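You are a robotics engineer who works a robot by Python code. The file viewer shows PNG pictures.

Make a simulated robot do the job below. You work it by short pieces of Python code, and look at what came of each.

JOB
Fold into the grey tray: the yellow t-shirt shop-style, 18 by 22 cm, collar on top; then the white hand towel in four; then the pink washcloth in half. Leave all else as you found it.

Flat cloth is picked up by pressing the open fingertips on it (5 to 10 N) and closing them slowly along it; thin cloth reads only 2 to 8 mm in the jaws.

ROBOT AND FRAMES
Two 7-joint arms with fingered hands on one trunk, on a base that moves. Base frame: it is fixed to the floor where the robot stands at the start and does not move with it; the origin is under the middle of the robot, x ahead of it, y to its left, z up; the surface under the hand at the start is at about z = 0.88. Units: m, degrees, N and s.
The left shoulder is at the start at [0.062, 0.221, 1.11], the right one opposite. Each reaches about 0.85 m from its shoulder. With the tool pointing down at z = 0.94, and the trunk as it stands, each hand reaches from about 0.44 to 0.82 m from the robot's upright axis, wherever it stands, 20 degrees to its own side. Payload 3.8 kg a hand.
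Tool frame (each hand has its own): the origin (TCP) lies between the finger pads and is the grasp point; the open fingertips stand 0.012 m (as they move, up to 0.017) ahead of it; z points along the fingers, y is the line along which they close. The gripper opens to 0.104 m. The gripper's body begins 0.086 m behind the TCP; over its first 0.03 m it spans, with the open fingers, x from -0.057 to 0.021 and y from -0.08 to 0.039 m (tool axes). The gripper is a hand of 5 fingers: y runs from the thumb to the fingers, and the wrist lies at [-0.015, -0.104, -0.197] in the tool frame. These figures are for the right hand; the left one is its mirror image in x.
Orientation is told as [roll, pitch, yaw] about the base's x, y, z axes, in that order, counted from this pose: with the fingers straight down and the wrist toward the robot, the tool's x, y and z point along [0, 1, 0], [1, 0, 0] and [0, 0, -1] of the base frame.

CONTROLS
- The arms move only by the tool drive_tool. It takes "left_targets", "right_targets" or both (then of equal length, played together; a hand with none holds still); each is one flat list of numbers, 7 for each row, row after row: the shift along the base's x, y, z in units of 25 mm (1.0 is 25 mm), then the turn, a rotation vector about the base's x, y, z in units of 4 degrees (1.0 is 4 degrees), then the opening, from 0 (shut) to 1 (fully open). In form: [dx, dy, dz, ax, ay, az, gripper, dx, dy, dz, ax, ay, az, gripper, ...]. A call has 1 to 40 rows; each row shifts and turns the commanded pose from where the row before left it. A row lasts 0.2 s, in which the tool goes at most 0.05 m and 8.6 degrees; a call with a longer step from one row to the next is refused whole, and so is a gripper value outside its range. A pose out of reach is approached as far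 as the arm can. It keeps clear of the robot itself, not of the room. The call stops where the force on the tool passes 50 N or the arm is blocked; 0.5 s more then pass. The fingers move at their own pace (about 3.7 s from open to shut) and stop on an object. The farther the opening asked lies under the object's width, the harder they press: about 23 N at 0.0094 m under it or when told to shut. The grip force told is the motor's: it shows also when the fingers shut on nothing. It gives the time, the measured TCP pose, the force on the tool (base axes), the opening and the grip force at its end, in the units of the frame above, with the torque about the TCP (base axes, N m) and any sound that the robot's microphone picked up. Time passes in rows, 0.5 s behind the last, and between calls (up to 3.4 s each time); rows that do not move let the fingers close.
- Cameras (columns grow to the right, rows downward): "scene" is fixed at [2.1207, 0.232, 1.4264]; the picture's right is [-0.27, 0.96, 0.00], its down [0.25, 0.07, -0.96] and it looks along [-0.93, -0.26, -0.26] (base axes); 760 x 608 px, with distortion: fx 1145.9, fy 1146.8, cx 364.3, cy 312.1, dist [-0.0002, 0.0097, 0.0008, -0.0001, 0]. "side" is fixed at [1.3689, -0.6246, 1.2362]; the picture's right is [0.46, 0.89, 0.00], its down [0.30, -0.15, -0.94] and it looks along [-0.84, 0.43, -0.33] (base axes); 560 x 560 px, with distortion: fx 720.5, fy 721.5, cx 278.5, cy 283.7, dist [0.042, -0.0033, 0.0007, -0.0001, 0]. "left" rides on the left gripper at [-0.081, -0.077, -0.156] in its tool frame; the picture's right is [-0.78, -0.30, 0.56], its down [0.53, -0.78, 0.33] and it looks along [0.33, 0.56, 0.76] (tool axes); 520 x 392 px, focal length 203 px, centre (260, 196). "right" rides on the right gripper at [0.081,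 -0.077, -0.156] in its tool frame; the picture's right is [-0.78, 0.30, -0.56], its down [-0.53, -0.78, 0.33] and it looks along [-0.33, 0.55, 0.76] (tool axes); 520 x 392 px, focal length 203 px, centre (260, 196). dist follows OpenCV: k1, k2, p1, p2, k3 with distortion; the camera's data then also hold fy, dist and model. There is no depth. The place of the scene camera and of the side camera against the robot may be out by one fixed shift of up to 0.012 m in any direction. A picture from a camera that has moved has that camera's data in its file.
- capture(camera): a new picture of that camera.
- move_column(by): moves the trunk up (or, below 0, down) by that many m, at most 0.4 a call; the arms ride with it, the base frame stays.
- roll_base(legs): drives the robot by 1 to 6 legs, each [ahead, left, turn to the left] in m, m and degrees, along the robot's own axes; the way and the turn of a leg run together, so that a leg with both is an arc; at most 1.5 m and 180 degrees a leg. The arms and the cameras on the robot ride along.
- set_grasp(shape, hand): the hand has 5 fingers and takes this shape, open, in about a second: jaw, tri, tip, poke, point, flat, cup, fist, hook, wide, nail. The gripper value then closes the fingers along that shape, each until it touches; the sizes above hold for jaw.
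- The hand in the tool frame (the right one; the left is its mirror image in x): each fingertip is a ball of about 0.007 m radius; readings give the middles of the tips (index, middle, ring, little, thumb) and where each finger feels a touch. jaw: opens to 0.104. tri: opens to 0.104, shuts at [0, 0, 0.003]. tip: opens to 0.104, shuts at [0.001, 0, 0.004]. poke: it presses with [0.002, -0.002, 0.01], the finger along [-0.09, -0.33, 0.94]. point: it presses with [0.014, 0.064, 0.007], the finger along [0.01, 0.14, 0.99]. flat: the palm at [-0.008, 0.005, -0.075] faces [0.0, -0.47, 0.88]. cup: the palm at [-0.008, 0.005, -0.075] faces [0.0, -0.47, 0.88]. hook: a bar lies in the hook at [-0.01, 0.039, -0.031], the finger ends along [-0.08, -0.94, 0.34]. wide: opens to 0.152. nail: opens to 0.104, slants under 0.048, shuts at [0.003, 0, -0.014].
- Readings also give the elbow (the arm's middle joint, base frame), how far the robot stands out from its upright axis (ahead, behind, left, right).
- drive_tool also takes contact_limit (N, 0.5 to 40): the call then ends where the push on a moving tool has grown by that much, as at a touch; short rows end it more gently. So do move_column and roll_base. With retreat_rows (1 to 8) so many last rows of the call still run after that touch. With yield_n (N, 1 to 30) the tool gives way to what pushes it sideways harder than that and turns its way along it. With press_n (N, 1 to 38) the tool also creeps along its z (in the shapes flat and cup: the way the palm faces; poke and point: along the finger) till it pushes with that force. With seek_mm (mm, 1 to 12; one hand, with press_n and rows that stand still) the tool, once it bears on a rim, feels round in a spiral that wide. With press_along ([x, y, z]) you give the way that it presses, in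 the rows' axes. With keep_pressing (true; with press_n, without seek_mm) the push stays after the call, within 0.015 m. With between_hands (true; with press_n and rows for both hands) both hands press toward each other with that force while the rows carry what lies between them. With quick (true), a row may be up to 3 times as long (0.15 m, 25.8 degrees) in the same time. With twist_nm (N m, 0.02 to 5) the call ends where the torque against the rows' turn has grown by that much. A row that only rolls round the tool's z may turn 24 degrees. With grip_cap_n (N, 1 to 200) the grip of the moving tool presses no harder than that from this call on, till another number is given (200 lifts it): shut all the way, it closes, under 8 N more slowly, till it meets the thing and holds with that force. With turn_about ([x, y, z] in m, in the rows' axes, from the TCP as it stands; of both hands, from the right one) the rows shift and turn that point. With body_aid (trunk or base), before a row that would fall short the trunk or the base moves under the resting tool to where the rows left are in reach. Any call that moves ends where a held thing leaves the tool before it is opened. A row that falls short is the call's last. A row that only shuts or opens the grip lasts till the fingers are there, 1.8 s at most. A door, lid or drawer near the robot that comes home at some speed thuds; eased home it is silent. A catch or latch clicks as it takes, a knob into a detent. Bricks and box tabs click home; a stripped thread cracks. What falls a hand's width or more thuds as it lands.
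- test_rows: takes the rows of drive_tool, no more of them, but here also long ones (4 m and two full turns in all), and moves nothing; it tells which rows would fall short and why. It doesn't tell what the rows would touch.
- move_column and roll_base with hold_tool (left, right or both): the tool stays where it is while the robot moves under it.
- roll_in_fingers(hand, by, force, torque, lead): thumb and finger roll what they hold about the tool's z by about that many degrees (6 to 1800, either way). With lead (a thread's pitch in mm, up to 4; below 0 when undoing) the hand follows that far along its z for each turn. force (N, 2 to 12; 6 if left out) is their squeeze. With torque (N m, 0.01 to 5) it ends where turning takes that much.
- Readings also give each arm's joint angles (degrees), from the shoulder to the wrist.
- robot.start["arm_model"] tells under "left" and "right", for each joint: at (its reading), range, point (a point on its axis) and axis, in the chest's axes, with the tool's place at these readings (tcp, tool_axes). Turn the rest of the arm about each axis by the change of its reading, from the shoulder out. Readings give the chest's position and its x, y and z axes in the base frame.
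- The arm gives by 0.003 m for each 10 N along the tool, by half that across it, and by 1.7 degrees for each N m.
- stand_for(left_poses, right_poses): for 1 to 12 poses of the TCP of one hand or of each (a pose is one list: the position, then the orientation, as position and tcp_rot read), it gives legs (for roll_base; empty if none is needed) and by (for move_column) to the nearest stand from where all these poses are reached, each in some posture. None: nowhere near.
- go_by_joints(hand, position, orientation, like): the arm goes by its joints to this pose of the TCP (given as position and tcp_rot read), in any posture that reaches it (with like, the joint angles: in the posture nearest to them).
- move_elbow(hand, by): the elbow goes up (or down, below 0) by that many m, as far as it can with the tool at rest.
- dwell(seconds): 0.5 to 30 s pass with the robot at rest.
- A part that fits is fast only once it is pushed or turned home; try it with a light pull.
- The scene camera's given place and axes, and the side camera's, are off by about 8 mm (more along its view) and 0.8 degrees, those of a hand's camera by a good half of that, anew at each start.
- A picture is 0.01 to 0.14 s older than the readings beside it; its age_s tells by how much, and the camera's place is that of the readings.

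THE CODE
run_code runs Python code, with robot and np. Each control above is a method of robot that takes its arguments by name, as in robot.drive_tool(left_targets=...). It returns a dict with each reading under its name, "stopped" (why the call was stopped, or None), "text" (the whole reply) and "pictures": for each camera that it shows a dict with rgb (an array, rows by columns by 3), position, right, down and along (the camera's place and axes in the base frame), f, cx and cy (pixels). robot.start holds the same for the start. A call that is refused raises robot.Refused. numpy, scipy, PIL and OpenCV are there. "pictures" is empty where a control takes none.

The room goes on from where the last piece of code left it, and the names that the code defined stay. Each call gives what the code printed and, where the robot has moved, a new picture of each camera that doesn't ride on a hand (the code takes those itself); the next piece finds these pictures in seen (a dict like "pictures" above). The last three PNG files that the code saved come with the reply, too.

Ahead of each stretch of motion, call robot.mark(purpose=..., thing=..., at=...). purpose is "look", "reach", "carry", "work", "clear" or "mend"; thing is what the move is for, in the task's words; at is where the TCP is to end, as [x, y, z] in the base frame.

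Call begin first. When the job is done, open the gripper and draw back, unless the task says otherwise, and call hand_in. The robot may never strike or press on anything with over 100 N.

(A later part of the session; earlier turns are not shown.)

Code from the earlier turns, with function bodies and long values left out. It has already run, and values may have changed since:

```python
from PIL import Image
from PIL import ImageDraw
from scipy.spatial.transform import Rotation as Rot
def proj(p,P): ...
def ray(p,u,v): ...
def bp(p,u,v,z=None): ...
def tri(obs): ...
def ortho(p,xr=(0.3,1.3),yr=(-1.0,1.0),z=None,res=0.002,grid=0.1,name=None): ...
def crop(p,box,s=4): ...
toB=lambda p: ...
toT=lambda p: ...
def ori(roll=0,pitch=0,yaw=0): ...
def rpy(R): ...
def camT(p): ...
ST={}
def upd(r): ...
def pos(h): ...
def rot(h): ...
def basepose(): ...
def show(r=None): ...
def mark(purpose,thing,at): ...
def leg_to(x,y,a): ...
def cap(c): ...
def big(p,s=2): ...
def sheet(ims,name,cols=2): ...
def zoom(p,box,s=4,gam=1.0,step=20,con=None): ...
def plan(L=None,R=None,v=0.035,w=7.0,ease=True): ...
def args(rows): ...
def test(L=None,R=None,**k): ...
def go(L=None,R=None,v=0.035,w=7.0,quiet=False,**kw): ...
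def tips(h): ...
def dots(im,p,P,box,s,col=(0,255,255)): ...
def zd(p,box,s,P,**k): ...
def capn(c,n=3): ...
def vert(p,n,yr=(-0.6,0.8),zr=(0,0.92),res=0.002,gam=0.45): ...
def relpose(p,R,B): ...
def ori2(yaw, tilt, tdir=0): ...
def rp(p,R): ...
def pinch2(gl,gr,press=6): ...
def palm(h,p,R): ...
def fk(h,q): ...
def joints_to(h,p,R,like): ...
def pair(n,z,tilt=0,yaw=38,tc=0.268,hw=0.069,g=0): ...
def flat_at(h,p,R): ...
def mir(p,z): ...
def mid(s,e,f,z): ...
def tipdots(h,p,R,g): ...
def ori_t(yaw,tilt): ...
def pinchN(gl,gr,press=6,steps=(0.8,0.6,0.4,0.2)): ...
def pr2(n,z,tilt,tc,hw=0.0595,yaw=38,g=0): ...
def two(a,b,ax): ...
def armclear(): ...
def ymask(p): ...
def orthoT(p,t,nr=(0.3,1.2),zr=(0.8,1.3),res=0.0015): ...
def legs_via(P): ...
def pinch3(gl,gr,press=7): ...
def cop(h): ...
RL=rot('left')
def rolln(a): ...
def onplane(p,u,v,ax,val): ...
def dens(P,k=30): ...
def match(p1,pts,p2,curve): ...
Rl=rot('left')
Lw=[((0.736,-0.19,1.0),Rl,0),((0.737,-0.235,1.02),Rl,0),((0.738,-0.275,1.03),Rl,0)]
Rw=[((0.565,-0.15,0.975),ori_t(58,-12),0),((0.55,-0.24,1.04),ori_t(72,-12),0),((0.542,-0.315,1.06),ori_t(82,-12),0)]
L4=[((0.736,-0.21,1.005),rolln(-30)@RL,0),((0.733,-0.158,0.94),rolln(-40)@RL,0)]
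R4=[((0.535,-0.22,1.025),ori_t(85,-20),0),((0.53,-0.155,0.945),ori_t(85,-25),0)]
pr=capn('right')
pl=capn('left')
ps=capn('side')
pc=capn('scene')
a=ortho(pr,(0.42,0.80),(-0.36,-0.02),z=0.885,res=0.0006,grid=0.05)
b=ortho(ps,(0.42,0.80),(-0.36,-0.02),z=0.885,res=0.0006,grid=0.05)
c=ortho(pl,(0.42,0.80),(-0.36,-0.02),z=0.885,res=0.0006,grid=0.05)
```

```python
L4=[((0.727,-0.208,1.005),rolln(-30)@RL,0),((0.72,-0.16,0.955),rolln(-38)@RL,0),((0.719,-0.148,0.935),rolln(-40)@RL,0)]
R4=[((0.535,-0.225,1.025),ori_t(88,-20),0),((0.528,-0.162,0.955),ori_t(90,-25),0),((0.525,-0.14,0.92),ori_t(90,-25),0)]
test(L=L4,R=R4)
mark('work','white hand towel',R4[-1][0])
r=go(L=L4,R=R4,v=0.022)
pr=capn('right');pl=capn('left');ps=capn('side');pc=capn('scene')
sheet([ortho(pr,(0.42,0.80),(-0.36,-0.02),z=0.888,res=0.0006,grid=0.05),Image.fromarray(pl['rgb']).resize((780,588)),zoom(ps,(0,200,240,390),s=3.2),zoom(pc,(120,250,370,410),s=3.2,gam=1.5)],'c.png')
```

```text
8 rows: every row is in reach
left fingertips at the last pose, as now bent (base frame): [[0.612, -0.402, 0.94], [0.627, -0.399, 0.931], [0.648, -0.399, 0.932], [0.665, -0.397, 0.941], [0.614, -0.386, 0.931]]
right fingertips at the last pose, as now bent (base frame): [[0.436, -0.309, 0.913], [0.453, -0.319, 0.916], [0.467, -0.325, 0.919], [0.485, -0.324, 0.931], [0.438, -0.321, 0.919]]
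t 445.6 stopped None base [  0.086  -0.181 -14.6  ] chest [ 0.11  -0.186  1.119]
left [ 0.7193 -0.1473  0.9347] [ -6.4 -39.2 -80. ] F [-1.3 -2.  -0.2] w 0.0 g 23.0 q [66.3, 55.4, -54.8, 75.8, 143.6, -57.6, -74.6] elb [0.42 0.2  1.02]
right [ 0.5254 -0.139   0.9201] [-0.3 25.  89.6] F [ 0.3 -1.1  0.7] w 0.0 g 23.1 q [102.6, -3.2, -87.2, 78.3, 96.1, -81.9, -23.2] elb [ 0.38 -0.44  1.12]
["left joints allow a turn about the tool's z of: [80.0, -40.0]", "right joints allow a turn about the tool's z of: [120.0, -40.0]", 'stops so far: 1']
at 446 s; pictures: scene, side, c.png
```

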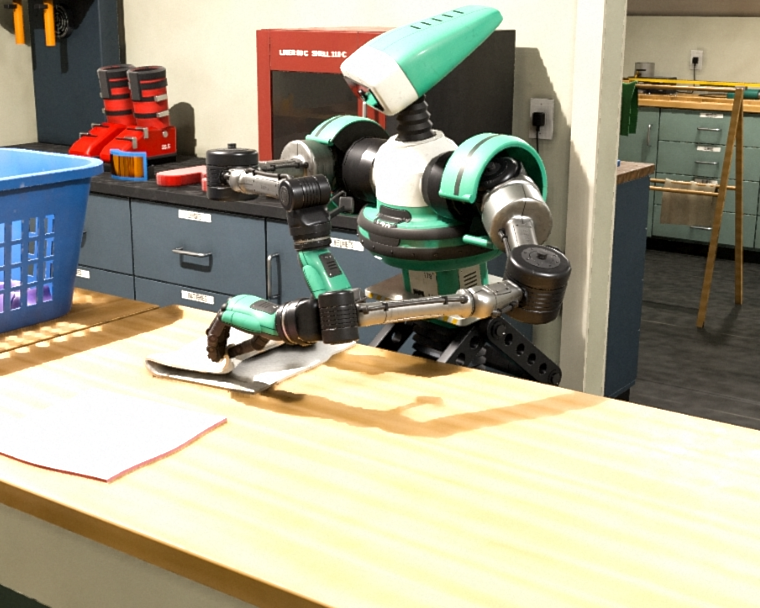

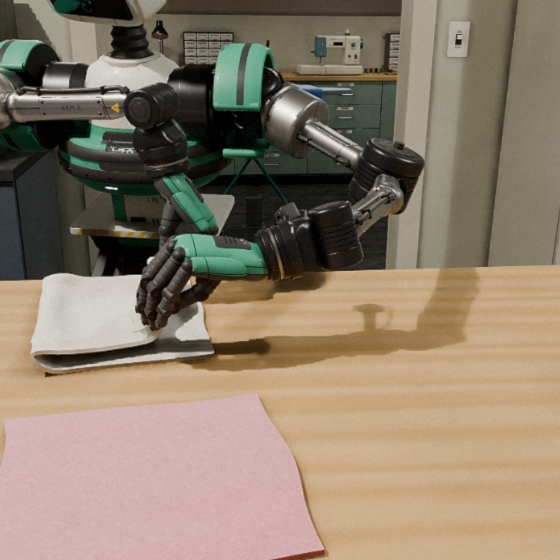

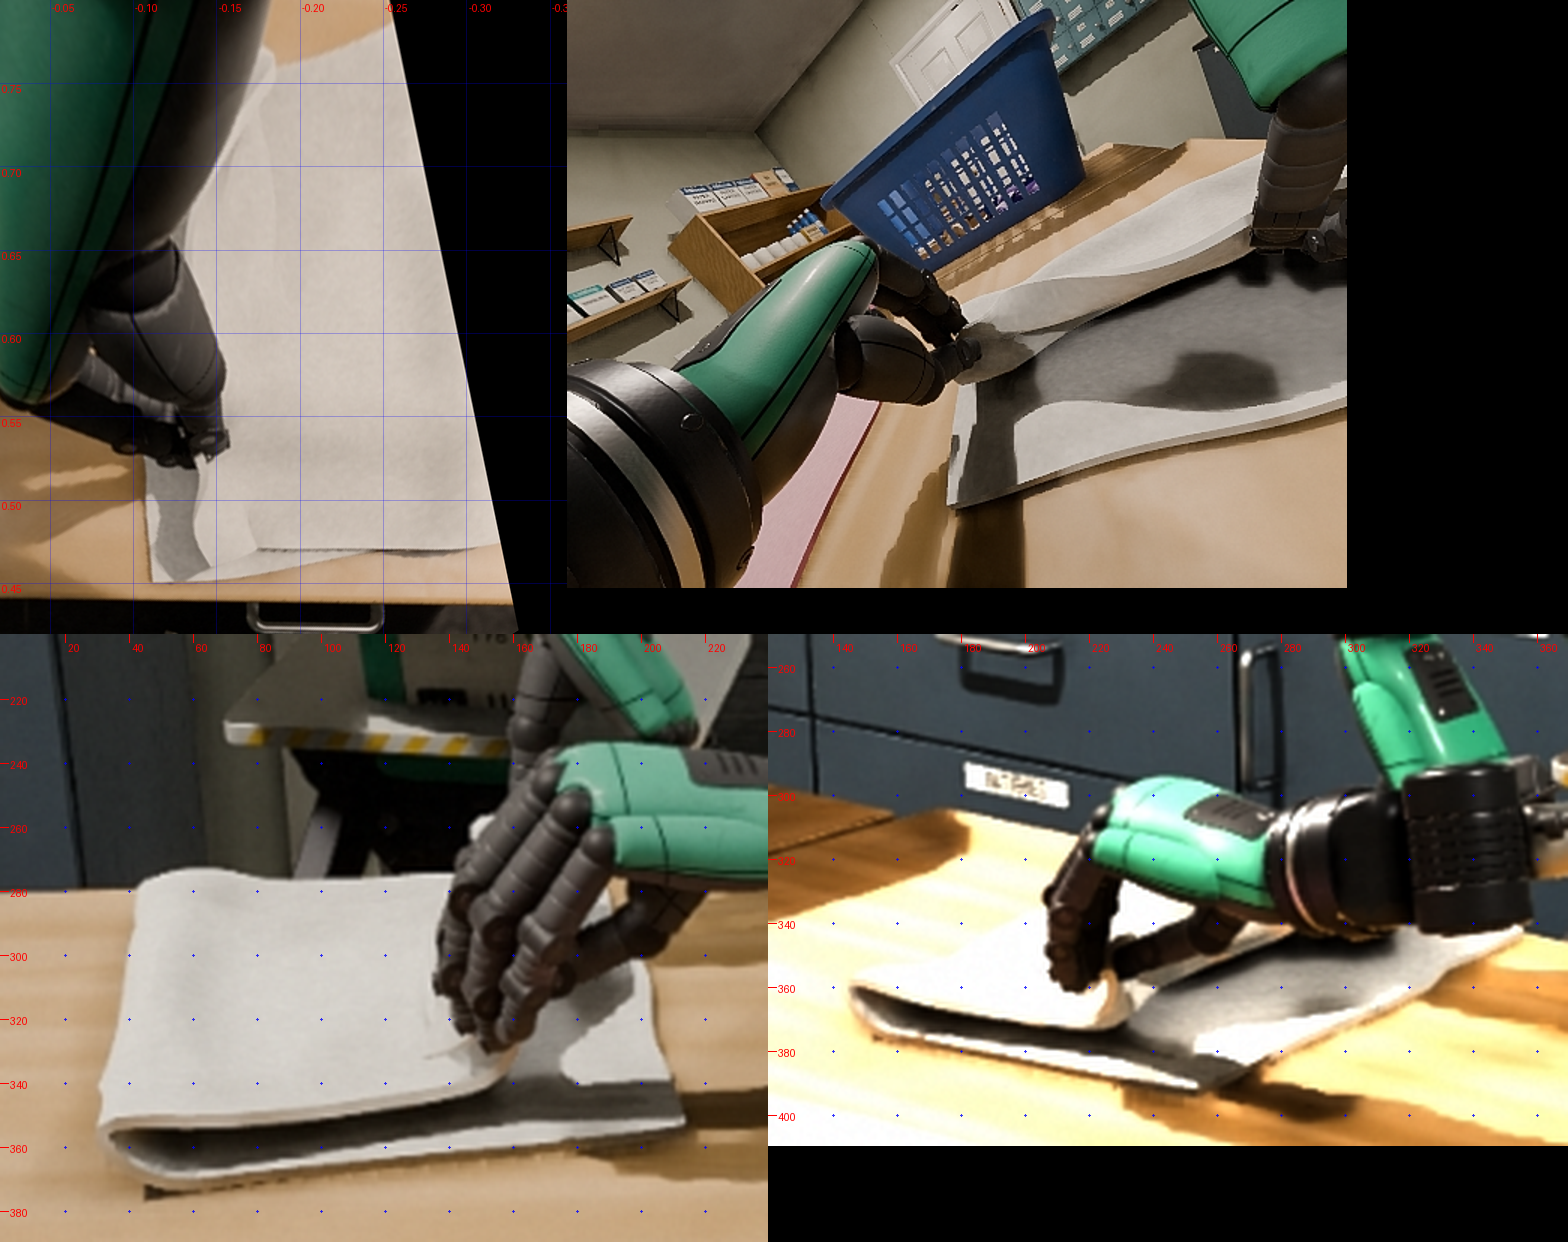

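```python
mark('clear','white hand towel',(0.52,-0.11,0.97))
r=go(L=[((0.715,-0.148,0.927),None,0,2),(None,None,0.45,1),(None,None,0.45,2),((0.715,-0.115,0.945),None,0.5,3),((0.715,-0.10,0.985),None,0.55,3)],
     R=[((0.52,-0.138,0.914),None,0,2),(None,None,0.45,1),(None,None,0.45,2),((0.52,-0.112,0.925),None,0.5,3),((0.52,-0.10,0.97),None,0.55,3)])
pr=capn('right');pl=capn('left');ps=capn('side');pc=capn('scene')
sheet([ortho(pr,(0.42,0.80),(-0.36,-0.02),z=0.888,res=0.0006,grid=0.05),ortho(pl,(0.42,0.80),(-0.36,-0.02),z=0.888,res=0.0006,grid=0.05),zoom(ps,(0,200,240,390),s=3.2),zoom(pc,(120,250,370,410),s=3.2,gam=1.5)],'c.png')
```

```text
t 449.5 stopped None base [  0.086  -0.181 -14.6  ] chest [ 0.11  -0.186  1.12 ]
left [ 0.7151 -0.1001  0.9853] [ -6.4 -39.1 -80.1] F [-1.1 -2.2 -0.3] w 0.0556 g 0.1 q [68.1, 61.3, -51.0, 77.3, 144.5, -63.3, -70.6] elb [0.41 0.22 1.04]
right [ 0.5193 -0.1     0.9705] [-0.2 24.9 89.8] F [ 0.2 -1.   0.6] w 0.0567 g 0.0 q [109.7, -10.4, -86.1, 71.0, 102.5, -83.8, -22.6] elb [ 0.38 -0.4   1.16]
["left joints allow a turn about the tool's z of: [70.0, -50.0]", "right joints allow a turn about the tool's z of: [100.0, -30.0]", 'stops so far: 1']
at 450 s; pictures: scene, side, c.png
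```

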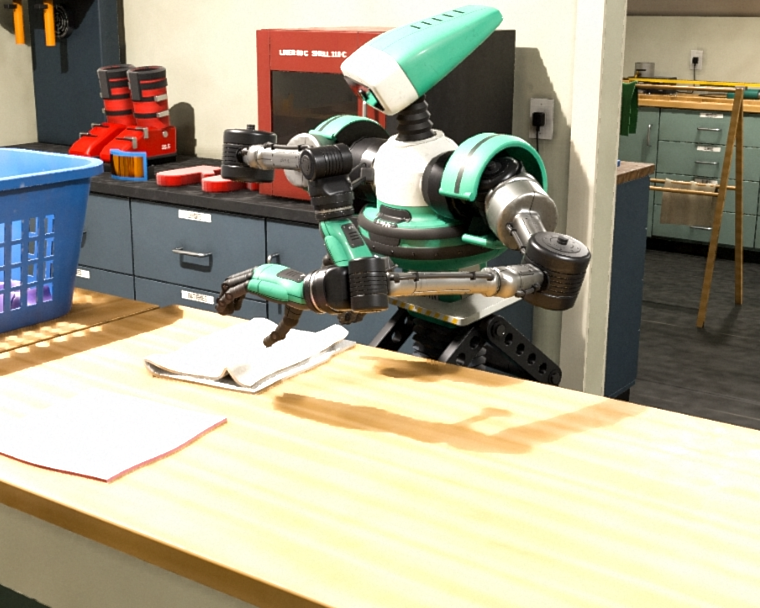

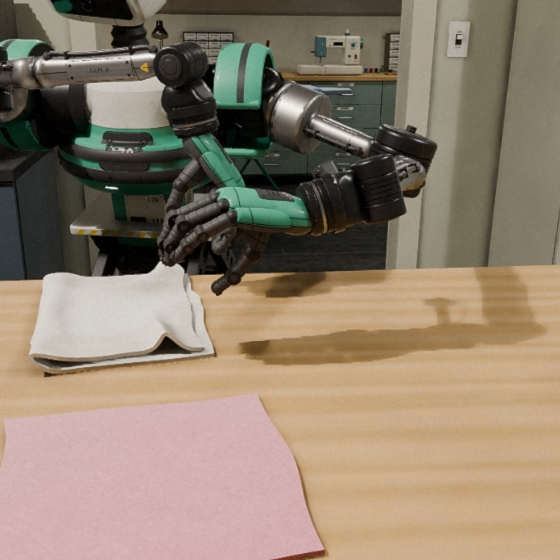

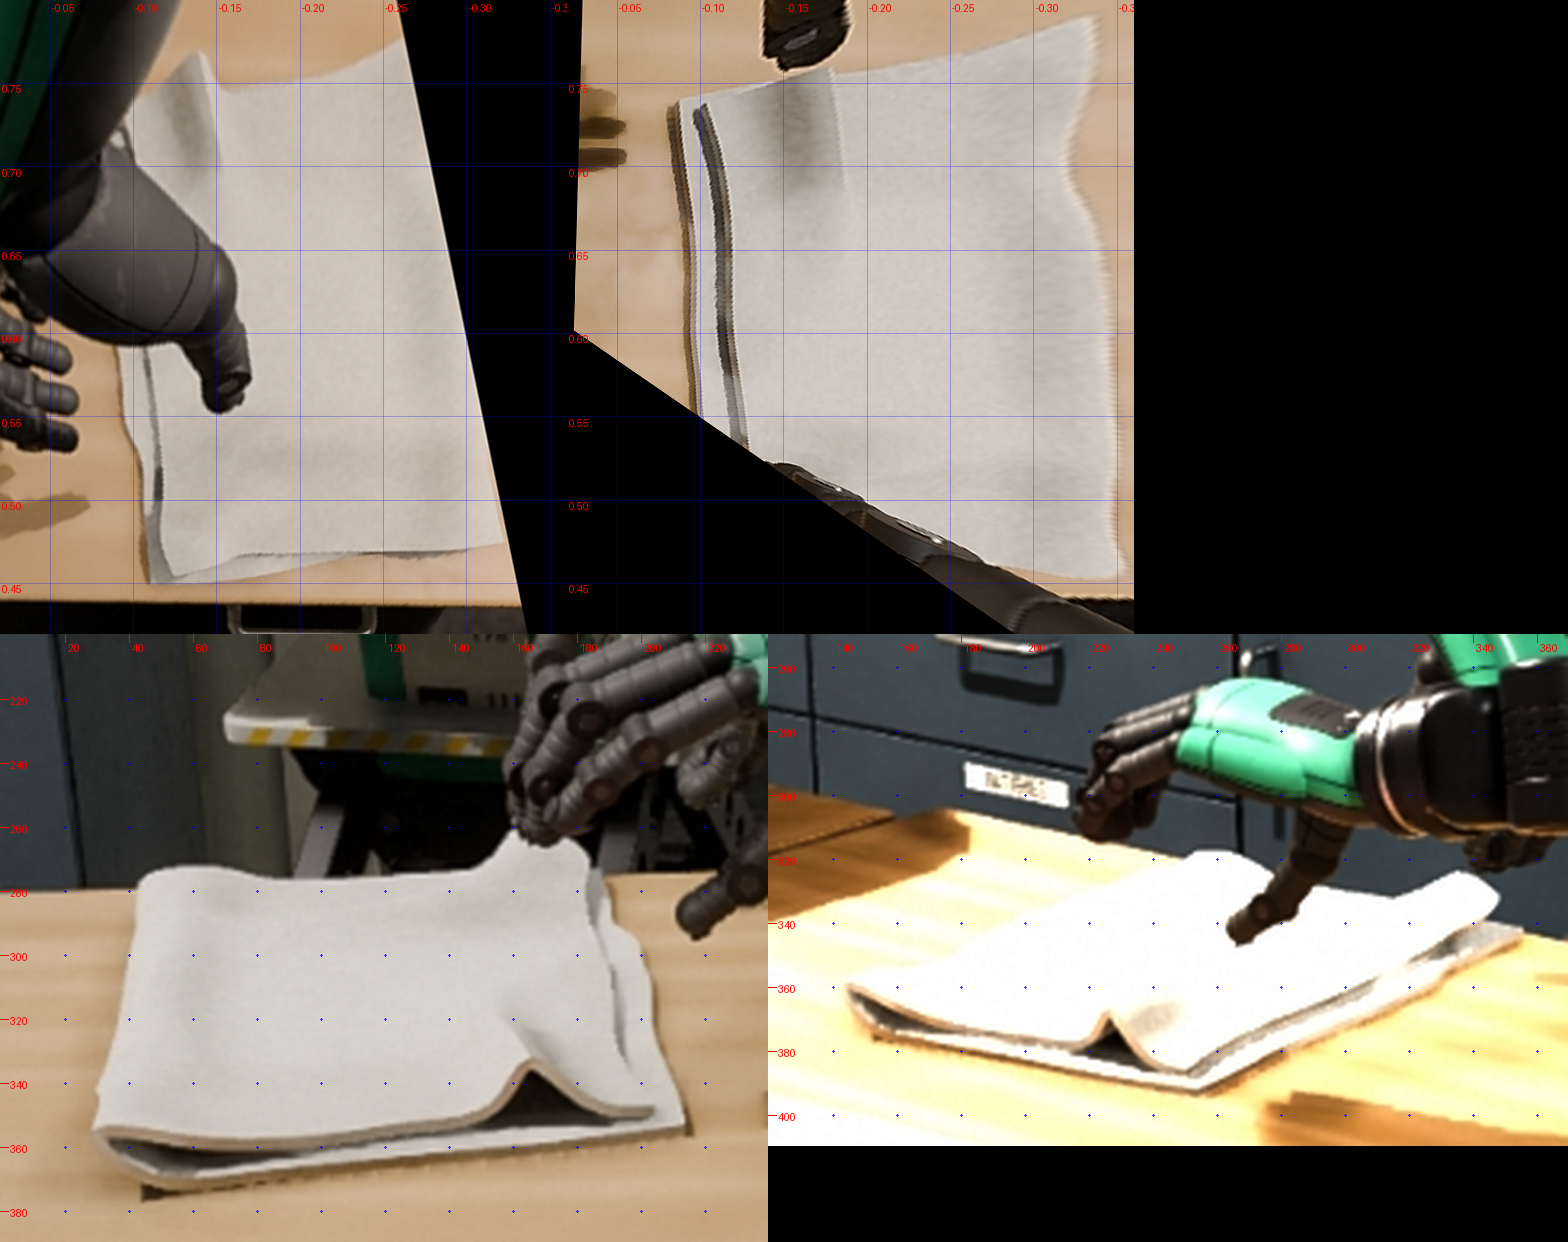

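```python
TIP=np.array([[0.006,0.044,0.0037],[-0.011,0.0425,0.0041],[-0.028,0.043,0.0001],[0,-0.044,0.0030]])
def mid_ori(h,axis,yaw=18,out=8,bias=0.0):
    s=1 if h=='right' else -1; T=TIP*[s,1,1]
    best=None
    for lean in np.arange(-6,6,0.05):
        R=Rot.from_euler('z',axis,degrees=True).as_matrix()@rolln(s*out)@ori_t(s*yaw,lean); z=(T@R.T)[:,2]
        e=abs(z[3]-z[:3].min()+bias)
        if best is None or e<best[0]: best=(e,R,z)
    return best[1]
AX=5.5
RLm=mid_ori('left',AX);RRm=mid_ori('right',AX)
print((TIP@RRm.T).round(4),rpy(RRm),rpy(RLm))
PL=np.array([0.601,-0.14,0.90]);PR=np.array([0.613,-0.264,0.90])
def slerp(A,B,f): return Rot.from_rotvec(Rot.from_matrix(B@A.T).as_rotvec()*f).as_matrix()@A
Lw=[((0.68,-0.09,0.985),slerp(rot('left'),RLm,0.5),0.7),((PL[0],PL[1],0.95),RLm,0.7)]
Rw=[((0.56,-0.22,0.975),slerp(rot('right'),RRm,0.5),0.7),((PR[0],PR[1],0.95),RRm,0.7)]
test(L=Lw+[(PL,RLm,0.7)],R=Rw+[(PR,RRm,0.7)])
```

```text
[[ 0.0379  0.0234 -0.0016]
 [ 0.0432  0.0075 -0.0043]
 [ 0.0506 -0.0083 -0.0026]
 [-0.0404 -0.0171 -0.0043]] [ 7.6093 -1.6719 23.442 ] [ -7.6093  -1.6719 -12.442 ]
14 rows: every row is in reach
left fingertips at the last pose, as now bent (base frame): [[0.539, -0.368, 0.898], [0.548, -0.354, 0.896], [0.558, -0.34, 0.898], [0.569, -0.327, 0.908], [0.483, -0.323, 0.896]]
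right fingertips at the last pose, as now bent (base frame): [[0.515, -0.455, 0.897], [0.517, -0.471, 0.895], [0.518, -0.488, 0.897], [0.521, -0.504, 0.907], [0.445, -0.464, 0.895]]
at 450 s; pictures: scene, side
```

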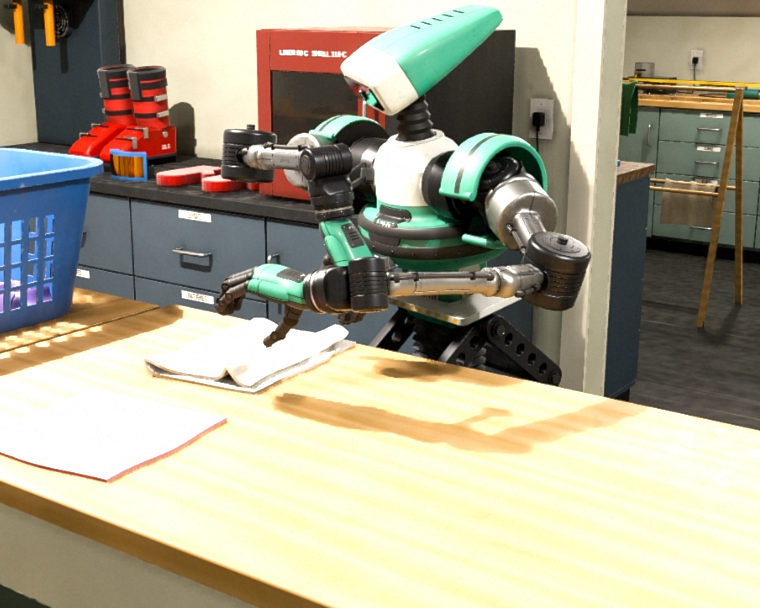

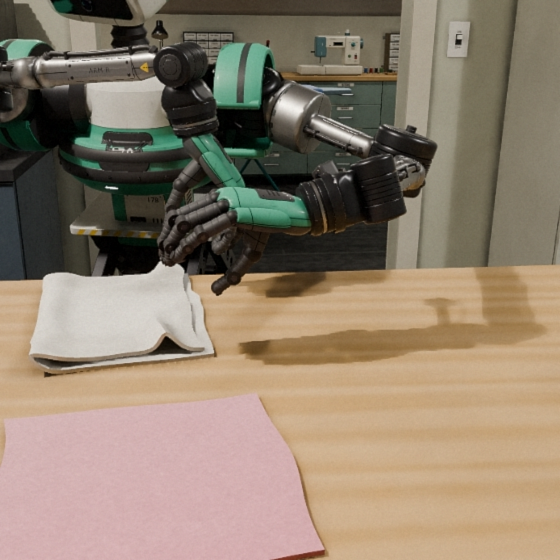

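```python
mark('reach','white hand towel',PR)
r=go(L=Lw,R=Rw)
pr=capn('right');pl=capn('left')
def dots(im,xr,yr,res,P,col=(255,0,255)):
    d=ImageDraw.Draw(im)
    for q in P:
        x=(yr[1]-q[1])/res;y=(xr[1]-q[0])/res; d.ellipse([x-6,y-6,x+6,y+6],outline=col)
    return im
xr,yr=(0.42,0.82),(-0.38,-0.02)
T_=np.r_[tips('right')[[0,1,2,4]],tips('left')[[0,1,2,4]]]
sheet([dots(ortho(pl,xr,yr,z=0.888,res=0.0005,grid=0.05),xr,yr,0.0005,T_),dots(ortho(pr,xr,yr,z=0.888,res=0.0005,grid=0.05),xr,yr,0.0005,T_),Image.fromarray(pl['rgb']).resize((720,543)),Image.fromarray(pr['rgb']).resize((720,543))],'c.png')
```

```text
t 452.4 stopped None base [  0.086  -0.181 -14.6  ] chest [ 0.11  -0.186  1.119]
left [ 0.6009 -0.1413  0.9505] [ -7.6  -1.7 -12.4] F [-0.  -0.5 -0.4] w 0.0717 g 0.0 q [86.1, 67.0, -69.1, 130.8, 58.2, -76.9, 68.8] elb [0.4  0.23 1.09]
right [ 0.613  -0.2644  0.9491] [ 7.6 -1.4 23.5] F [ 0.1  0.3 -0.2] w 0.0749 g 0.1 q [104.3, 30.7, -89.7, 100.4, 77.2, -55.7, 38.8] elb [ 0.32 -0.6   1.13]
["left joints allow a turn about the tool's z of: [220.0, -110.0]", "right joints allow a turn about the tool's z of: [150.0, -110.0]", 'stops so far: 1']
at 452 s; pictures: scene, side, c.png
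```

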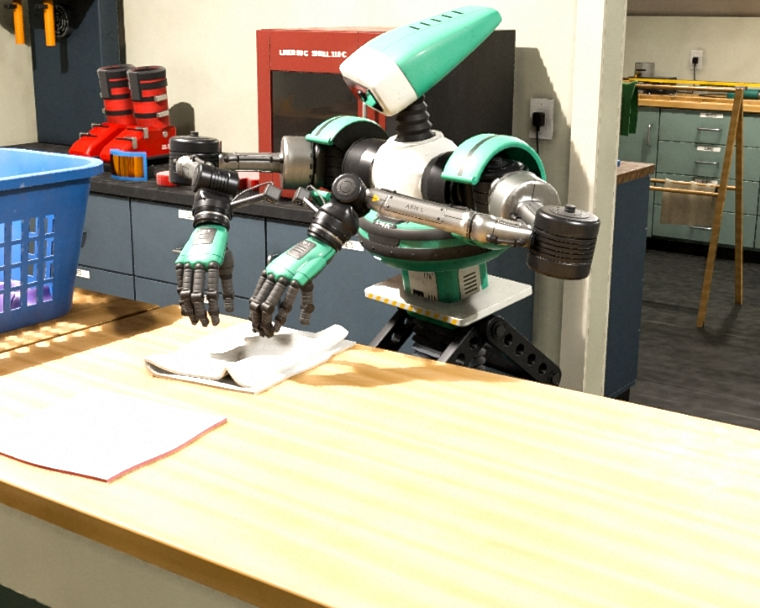

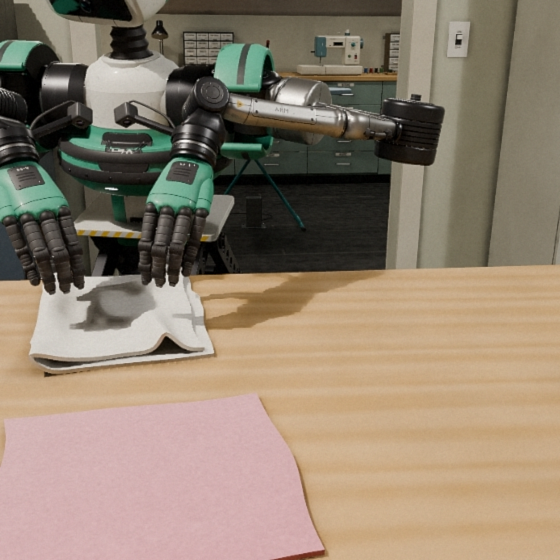

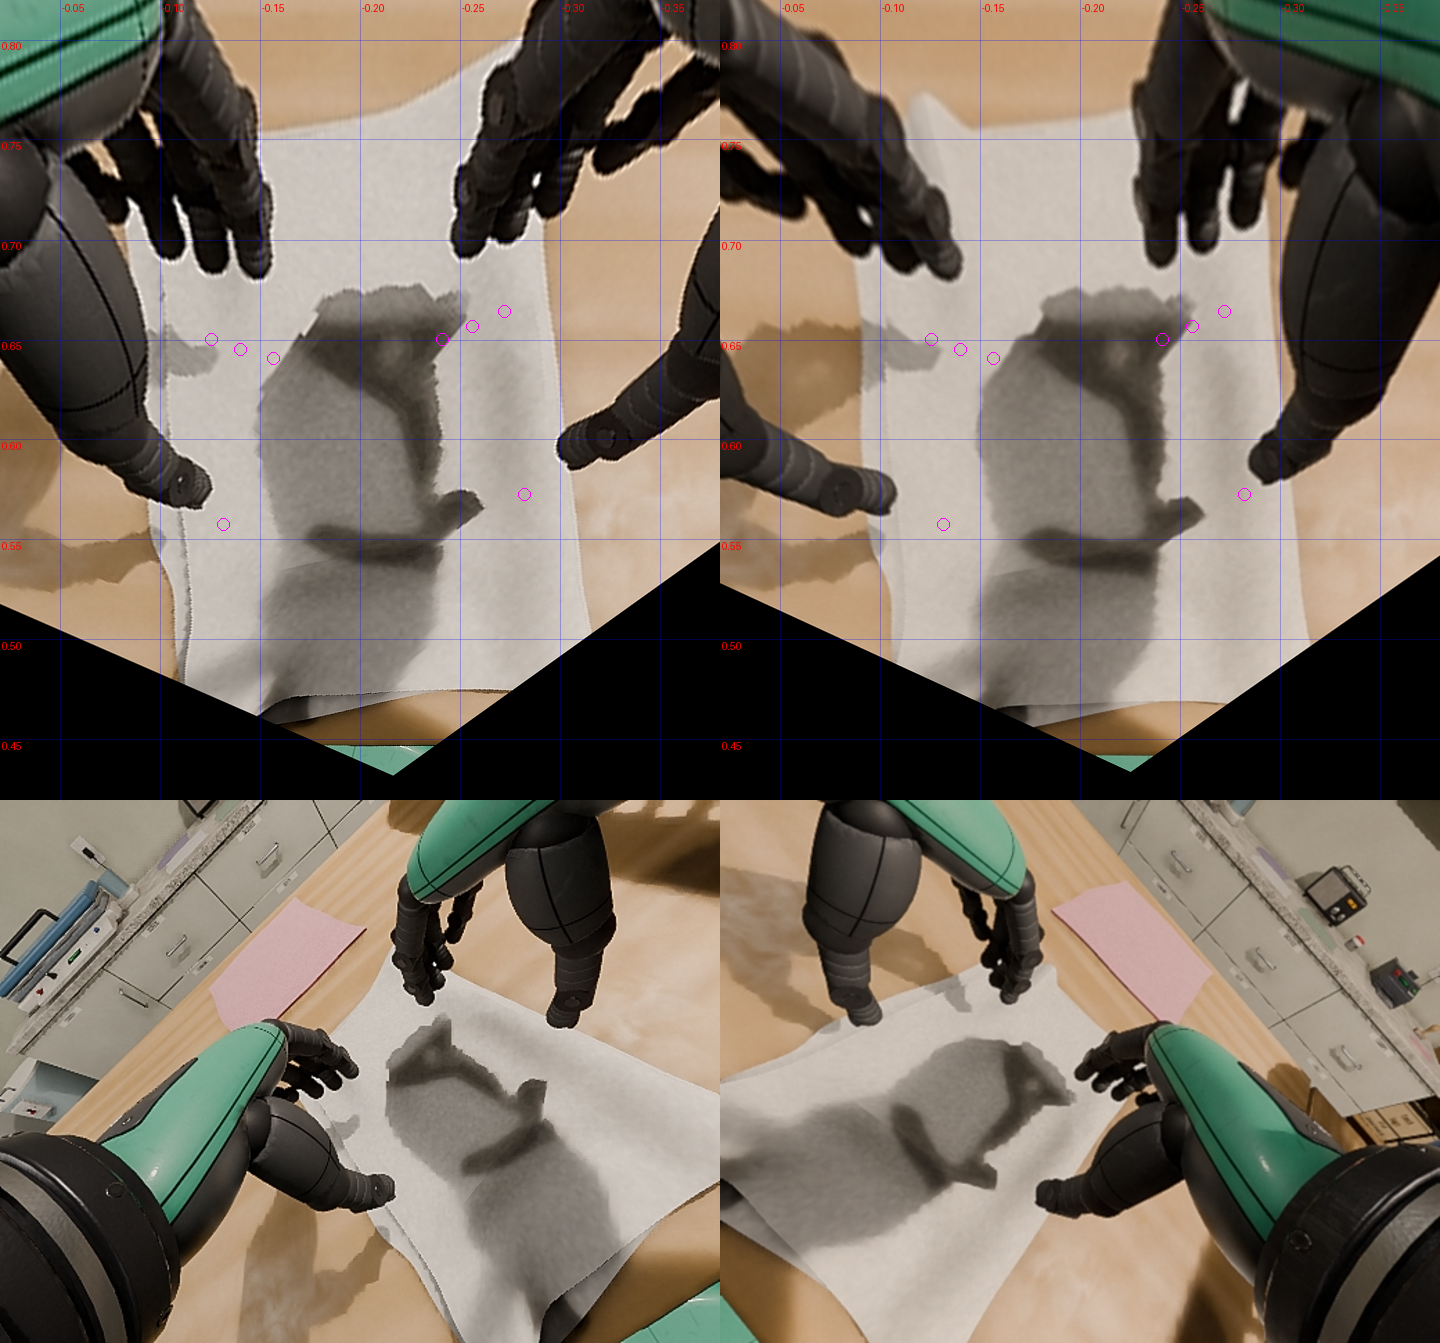

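```python
PL=np.array([0.605,-0.136,0.902]);PR=np.array([0.617,-0.259,0.902])
r=go(L=[(PL,RLm,0.7,4)],R=[(PR,RRm,0.7,4)],quiet=True)
r=go(L=[(None,None,0.7,4)],R=[(None,None,0.7,4)],press_n=8)
for h in('left','right'): print(h,cop(h),ST[h+'_fingertips']); print(tips(h).round(4))
```

```text
["left joints allow a turn about the tool's z of: [220.0, -110.0]", "right joints allow a turn about the tool's z of: [150.0, -110.0]", 'stops so far: 1']
t 455.1 stopped None base [  0.086  -0.181 -14.6  ] chest [ 0.108 -0.186  1.119]
left [ 0.6048 -0.1362  0.9029] [ -7.5  -2.1 -12.5] F [-0.4 -0.8  8.2] w 0.0721 g 0.1 q [80.1, 68.3, -72.3, 130.4, 50.7, -70.9, 70.0] elb [0.39 0.24 1.07]
right [ 0.6171 -0.2587  0.9014] [ 7.5 -1.9 23.5] F [ 0.9 -0.1  6.9] w 0.0668 g 1.0 q [100.2, 29.3, -93.1, 99.3, 71.3, -51.0, 40.9] elb [ 0.32 -0.59  1.11]
['left_mean force: [-0.77, -0.58, 6.53]', 'right_mean force: [0.61, -0.18, 5.29]', "left joints allow a turn about the tool's z of: [220.0, -110.0]", "right joints allow a turn about the tool's z of: [150.0, -110.0]", 'stops so far: 1']
left (array([ 0.0128, -0.0026]), np.float64(8.2)) [[-0.0061, 0.0421, 0.0037], [0.0106, 0.0429, 0.0041], [0.0278, 0.0435, -0.0005], [0.0415, 0.0445, -0.0131], [0.0005, -0.0443, 0.0032]]
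[[ 0.6446 -0.1517  0.9016]
 [ 0.649  -0.1358  0.899 ]
 [ 0.6533 -0.1187  0.9014]
 [ 0.6572 -0.1039  0.9121]
 [ 0.5617 -0.1266  0.898 ]]
right (array([-0.0065, -0.0119]), np.float64(6.9)) [[0.006, 0.039, 0.0033], [-0.0104, 0.04, 0.0047], [-0.0271, 0.0354, -0.0004], [-0.0433, 0.0362, -0.012], [-0.0002, -0.0405, 0.0027]]
[[ 0.6504 -0.2373  0.9002]
 [ 0.6578 -0.2516  0.8967]
 [ 0.6604 -0.2693  0.8994]
 [ 0.6678 -0.2852  0.9088]
 [ 0.58   -0.2747  0.8974]]
at 455 s; pictures: scene, side
```

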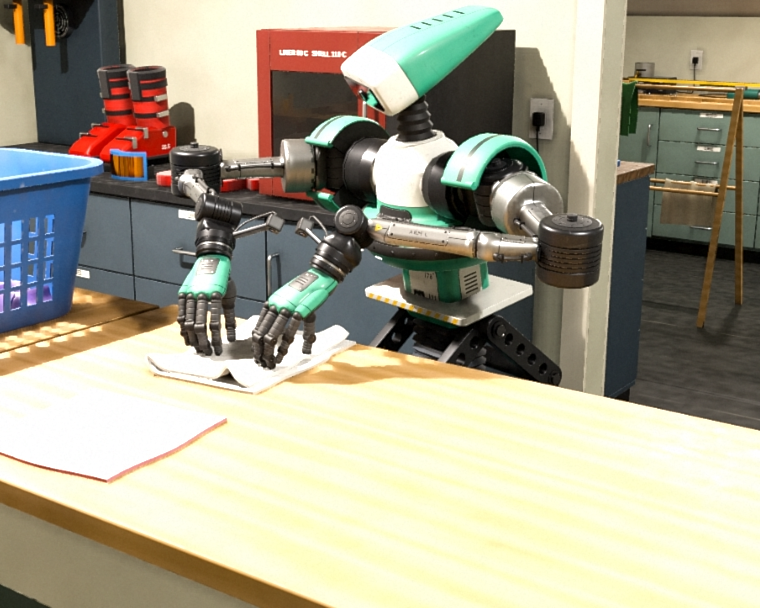

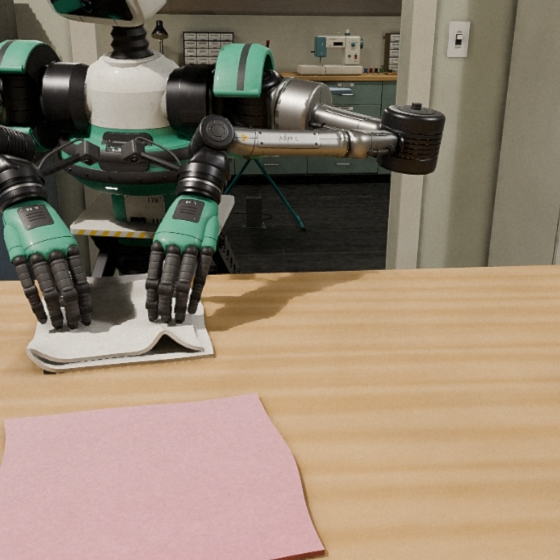

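```python
mark('work','white hand towel',PR)
r=go(L=[(None,None,0.3,1),(None,None,0.3,1)],R=[(None,None,0.3,1),(None,None,0.3,1)],press_n=8)
for h in('left','right'): print(h,cop(h),ST[h+'_fingertips'])
pr=capn('right');pl=capn('left');ps=capn('side');pc=capn('scene')
sheet([Image.fromarray(pl['rgb']).resize((780,588)),Image.fromarray(pr['rgb']).resize((780,588)),zoom(ps,(0,230,240,390),s=3.2),zoom(pc,(120,270,370,410),s=3.2,gam=1.8)],'c.png')
```

```text
t 457.1 stopped None base [  0.086  -0.181 -14.6  ] chest [ 0.109 -0.186  1.119]
left [ 0.6053 -0.1367  0.903 ] [ -7.5  -2.3 -12.6] F [ 2.  -3.4  7.5] w 0.0234 g 2.0 q [80.0, 68.3, -72.3, 130.4, 50.5, -70.7, 69.9] elb [0.39 0.24 1.07]
right [ 0.6174 -0.2562  0.901 ] [ 7.5 -2.4 23.8] F [2.5 4.1 9.1] w 0.0213 g 0.9 q [99.9, 29.3, -93.1, 99.5, 70.7, -50.4, 41.2] elb [ 0.32 -0.59  1.11]
['left_mean force: [0.26, -3.82, 7.11]', 'right_mean force: [3.79, 2.99, 9.06]', "left joints allow a turn about the tool's z of: [220.0, -110.0]", "right joints allow a turn about the tool's z of: [150.0, -110.0]", 'stops so far: 1']
left (array([0.0235, 0.002 ]), np.float64(7.5)) [[-0.0066, 0.0158, 0.0036], [0.0109, 0.0185, 0.0026], [0.0279, 0.0183, 0.0005], [0.0434, 0.0158, -0.0121], [-0.0026, -0.0162, 0.002]]
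right (array([-0.0052,  0.014 ]), np.float64(9.1)) [[0.0064, 0.0148, 0.004], [-0.0114, 0.0185, 0.0039], [-0.0272, 0.0128, 0.0], [-0.043, 0.0145, -0.0124], [0.0014, -0.0137, 0.0019]]
at 457 s; pictures: scene, side, c.png
```

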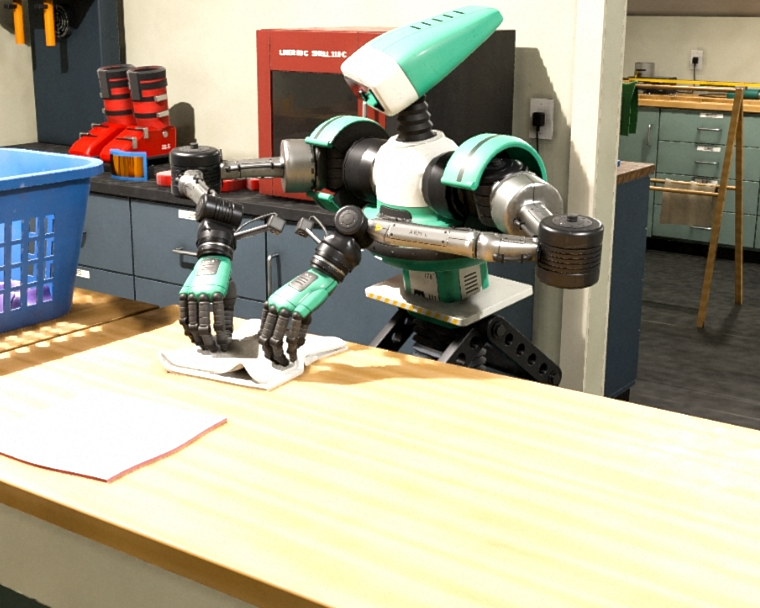

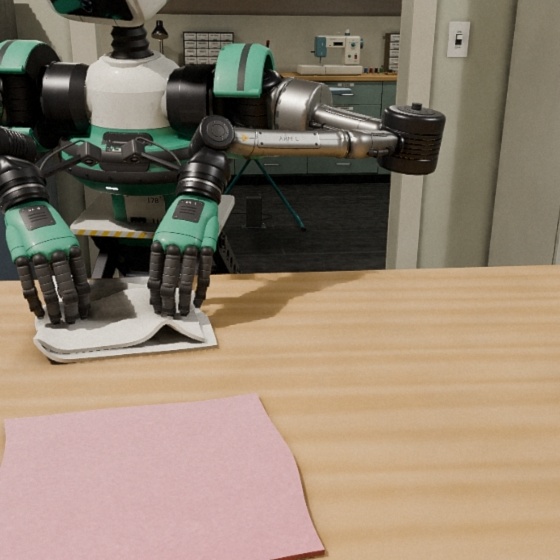

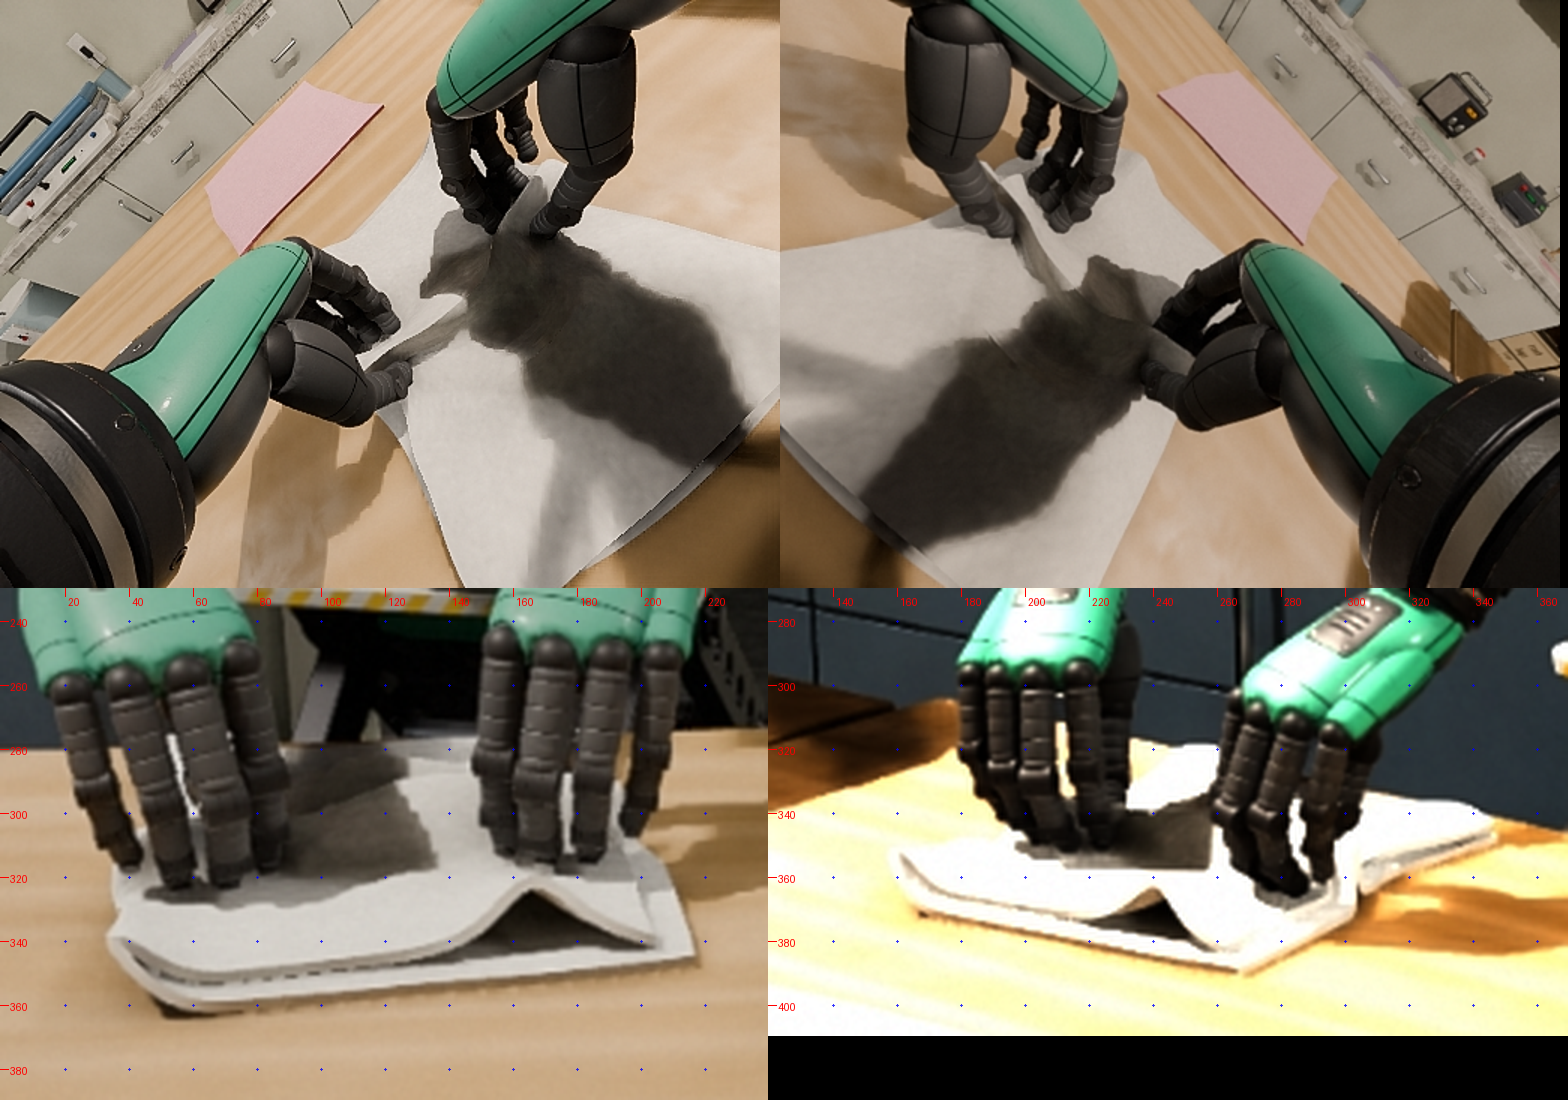

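```python
pL,pR=pos('left'),pos('right')
r=go(L=[(pL+[0,-0.001,0],None,0,1),(None,None,0,1),(None,None,0,3)],R=[(pR+[0,0.001,0],None,0,1),(None,None,0,1),(None,None,0,3)],press_n=6)
for h in('left','right'): print(h,cop(h),ST[h+'_fingertips'])
if not r['stopped']:
    r=go(L=[(pL+[0,-0.003,0.025],None,0,3),(pL+[0,-0.003,0.06],None,0,2)],R=[(pR+[0,0.002,0.027],None,0,3),(pR+[0,0.002,0.062],None,0,2)])
    for h in('left','right'): print(h,ST[h+'_fingertips'])
pr=capn('right');pl=capn('left');ps=capn('side');pc=capn('scene')
sheet([Image.fromarray(pl['rgb']).resize((780,588)),Image.fromarray(pr['rgb']).resize((780,588)),zoom(ps,(0,230,240,390),s=3.2),zoom(pc,(120,270,370,410),s=3.2,gam=1.8)],'c.png')
```

```text
t 459.2 stopped None base [  0.086  -0.181 -14.6  ] chest [ 0.109 -0.186  1.119]
left [ 0.6057 -0.1379  0.9038] [ -7.8  -2.4 -12.5] F [ 2.7 -4.6  7.3] w 0.0123 g 22.7 q [80.0, 68.1, -72.2, 130.4, 50.4, -70.8, 70.2] elb [0.4  0.24 1.07]
right [ 0.6169 -0.2548  0.9021] [ 7.6 -2.4 23.9] F [1.3 5.9 7.7] w 0.0088 g 22.8 q [100.0, 29.3, -92.9, 99.5, 71.0, -50.6, 41.0] elb [ 0.32 -0.59  1.11]
['left_mean force: [0.49, -5.28, 6.82]', 'right_mean force: [2.92, 4.46, 7.6]', "left joints allow a turn about the tool's z of: [220.0, -110.0]", "right joints allow a turn about the tool's z of: [150.0, -110.0]", 'stops so far: 1']
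left (array([0.0048, 0.0099]), np.float64(7.3)) [[-0.0082, 0.0132, 0.0039], [0.0098, 0.014, 0.004], [0.0263, 0.0137, -0.0013], [0.0432, 0.0093, -0.012], [-0.0026, -0.0088, 0.0011]]
right (array([-0.0036,  0.0167]), np.float64(7.7)) [[0.0062, 0.0098, 0.0027], [-0.0109, 0.0141, 0.0044], [-0.0274, 0.008, 0.0014], [-0.0426, 0.0091, -0.0116], [0.0018, -0.0088, 0.0014]]
t 460.9 stopped None base [  0.086  -0.181 -14.6  ] chest [ 0.11  -0.186  1.119]
left [ 0.6046 -0.1389  0.9583] [ -7.6  -1.7 -12.5] F [-0.  -1.1 -0.2] w 0.0049 g 23.2 q [85.2, 66.8, -66.8, 129.9, 59.3, -77.7, 67.2] elb [0.4  0.23 1.09]
right [ 0.6175 -0.2569  0.9584] [ 7.7 -1.8 23.6] F [-0.2  1.  -0.4] w 0.0021 g 23.3 q [104.1, 29.2, -88.3, 99.0, 77.2, -56.7, 38.6] elb [ 0.32 -0.59  1.13]
["left joints allow a turn about the tool's z of: [220.0, -110.0]", "right joints allow a turn about the tool's z of: [140.0, -110.0]", 'stops so far: 1']
left [[-0.0069, 0.0121, 0.0048], [0.0119, 0.0112, 0.0048], [0.0263, 0.0137, -0.0013], [0.0422, 0.0053, -0.0117], [-0.0023, -0.0071, 0.0023]]
right [[0.0113, 0.0083, 0.0042], [-0.0106, 0.0087, 0.004], [-0.0279, 0.0046, 0.0022], [-0.0425, 0.0041, -0.0129], [0.0044, -0.0076, 0.0019]]
at 462 s; pictures: scene, side, c.png
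```

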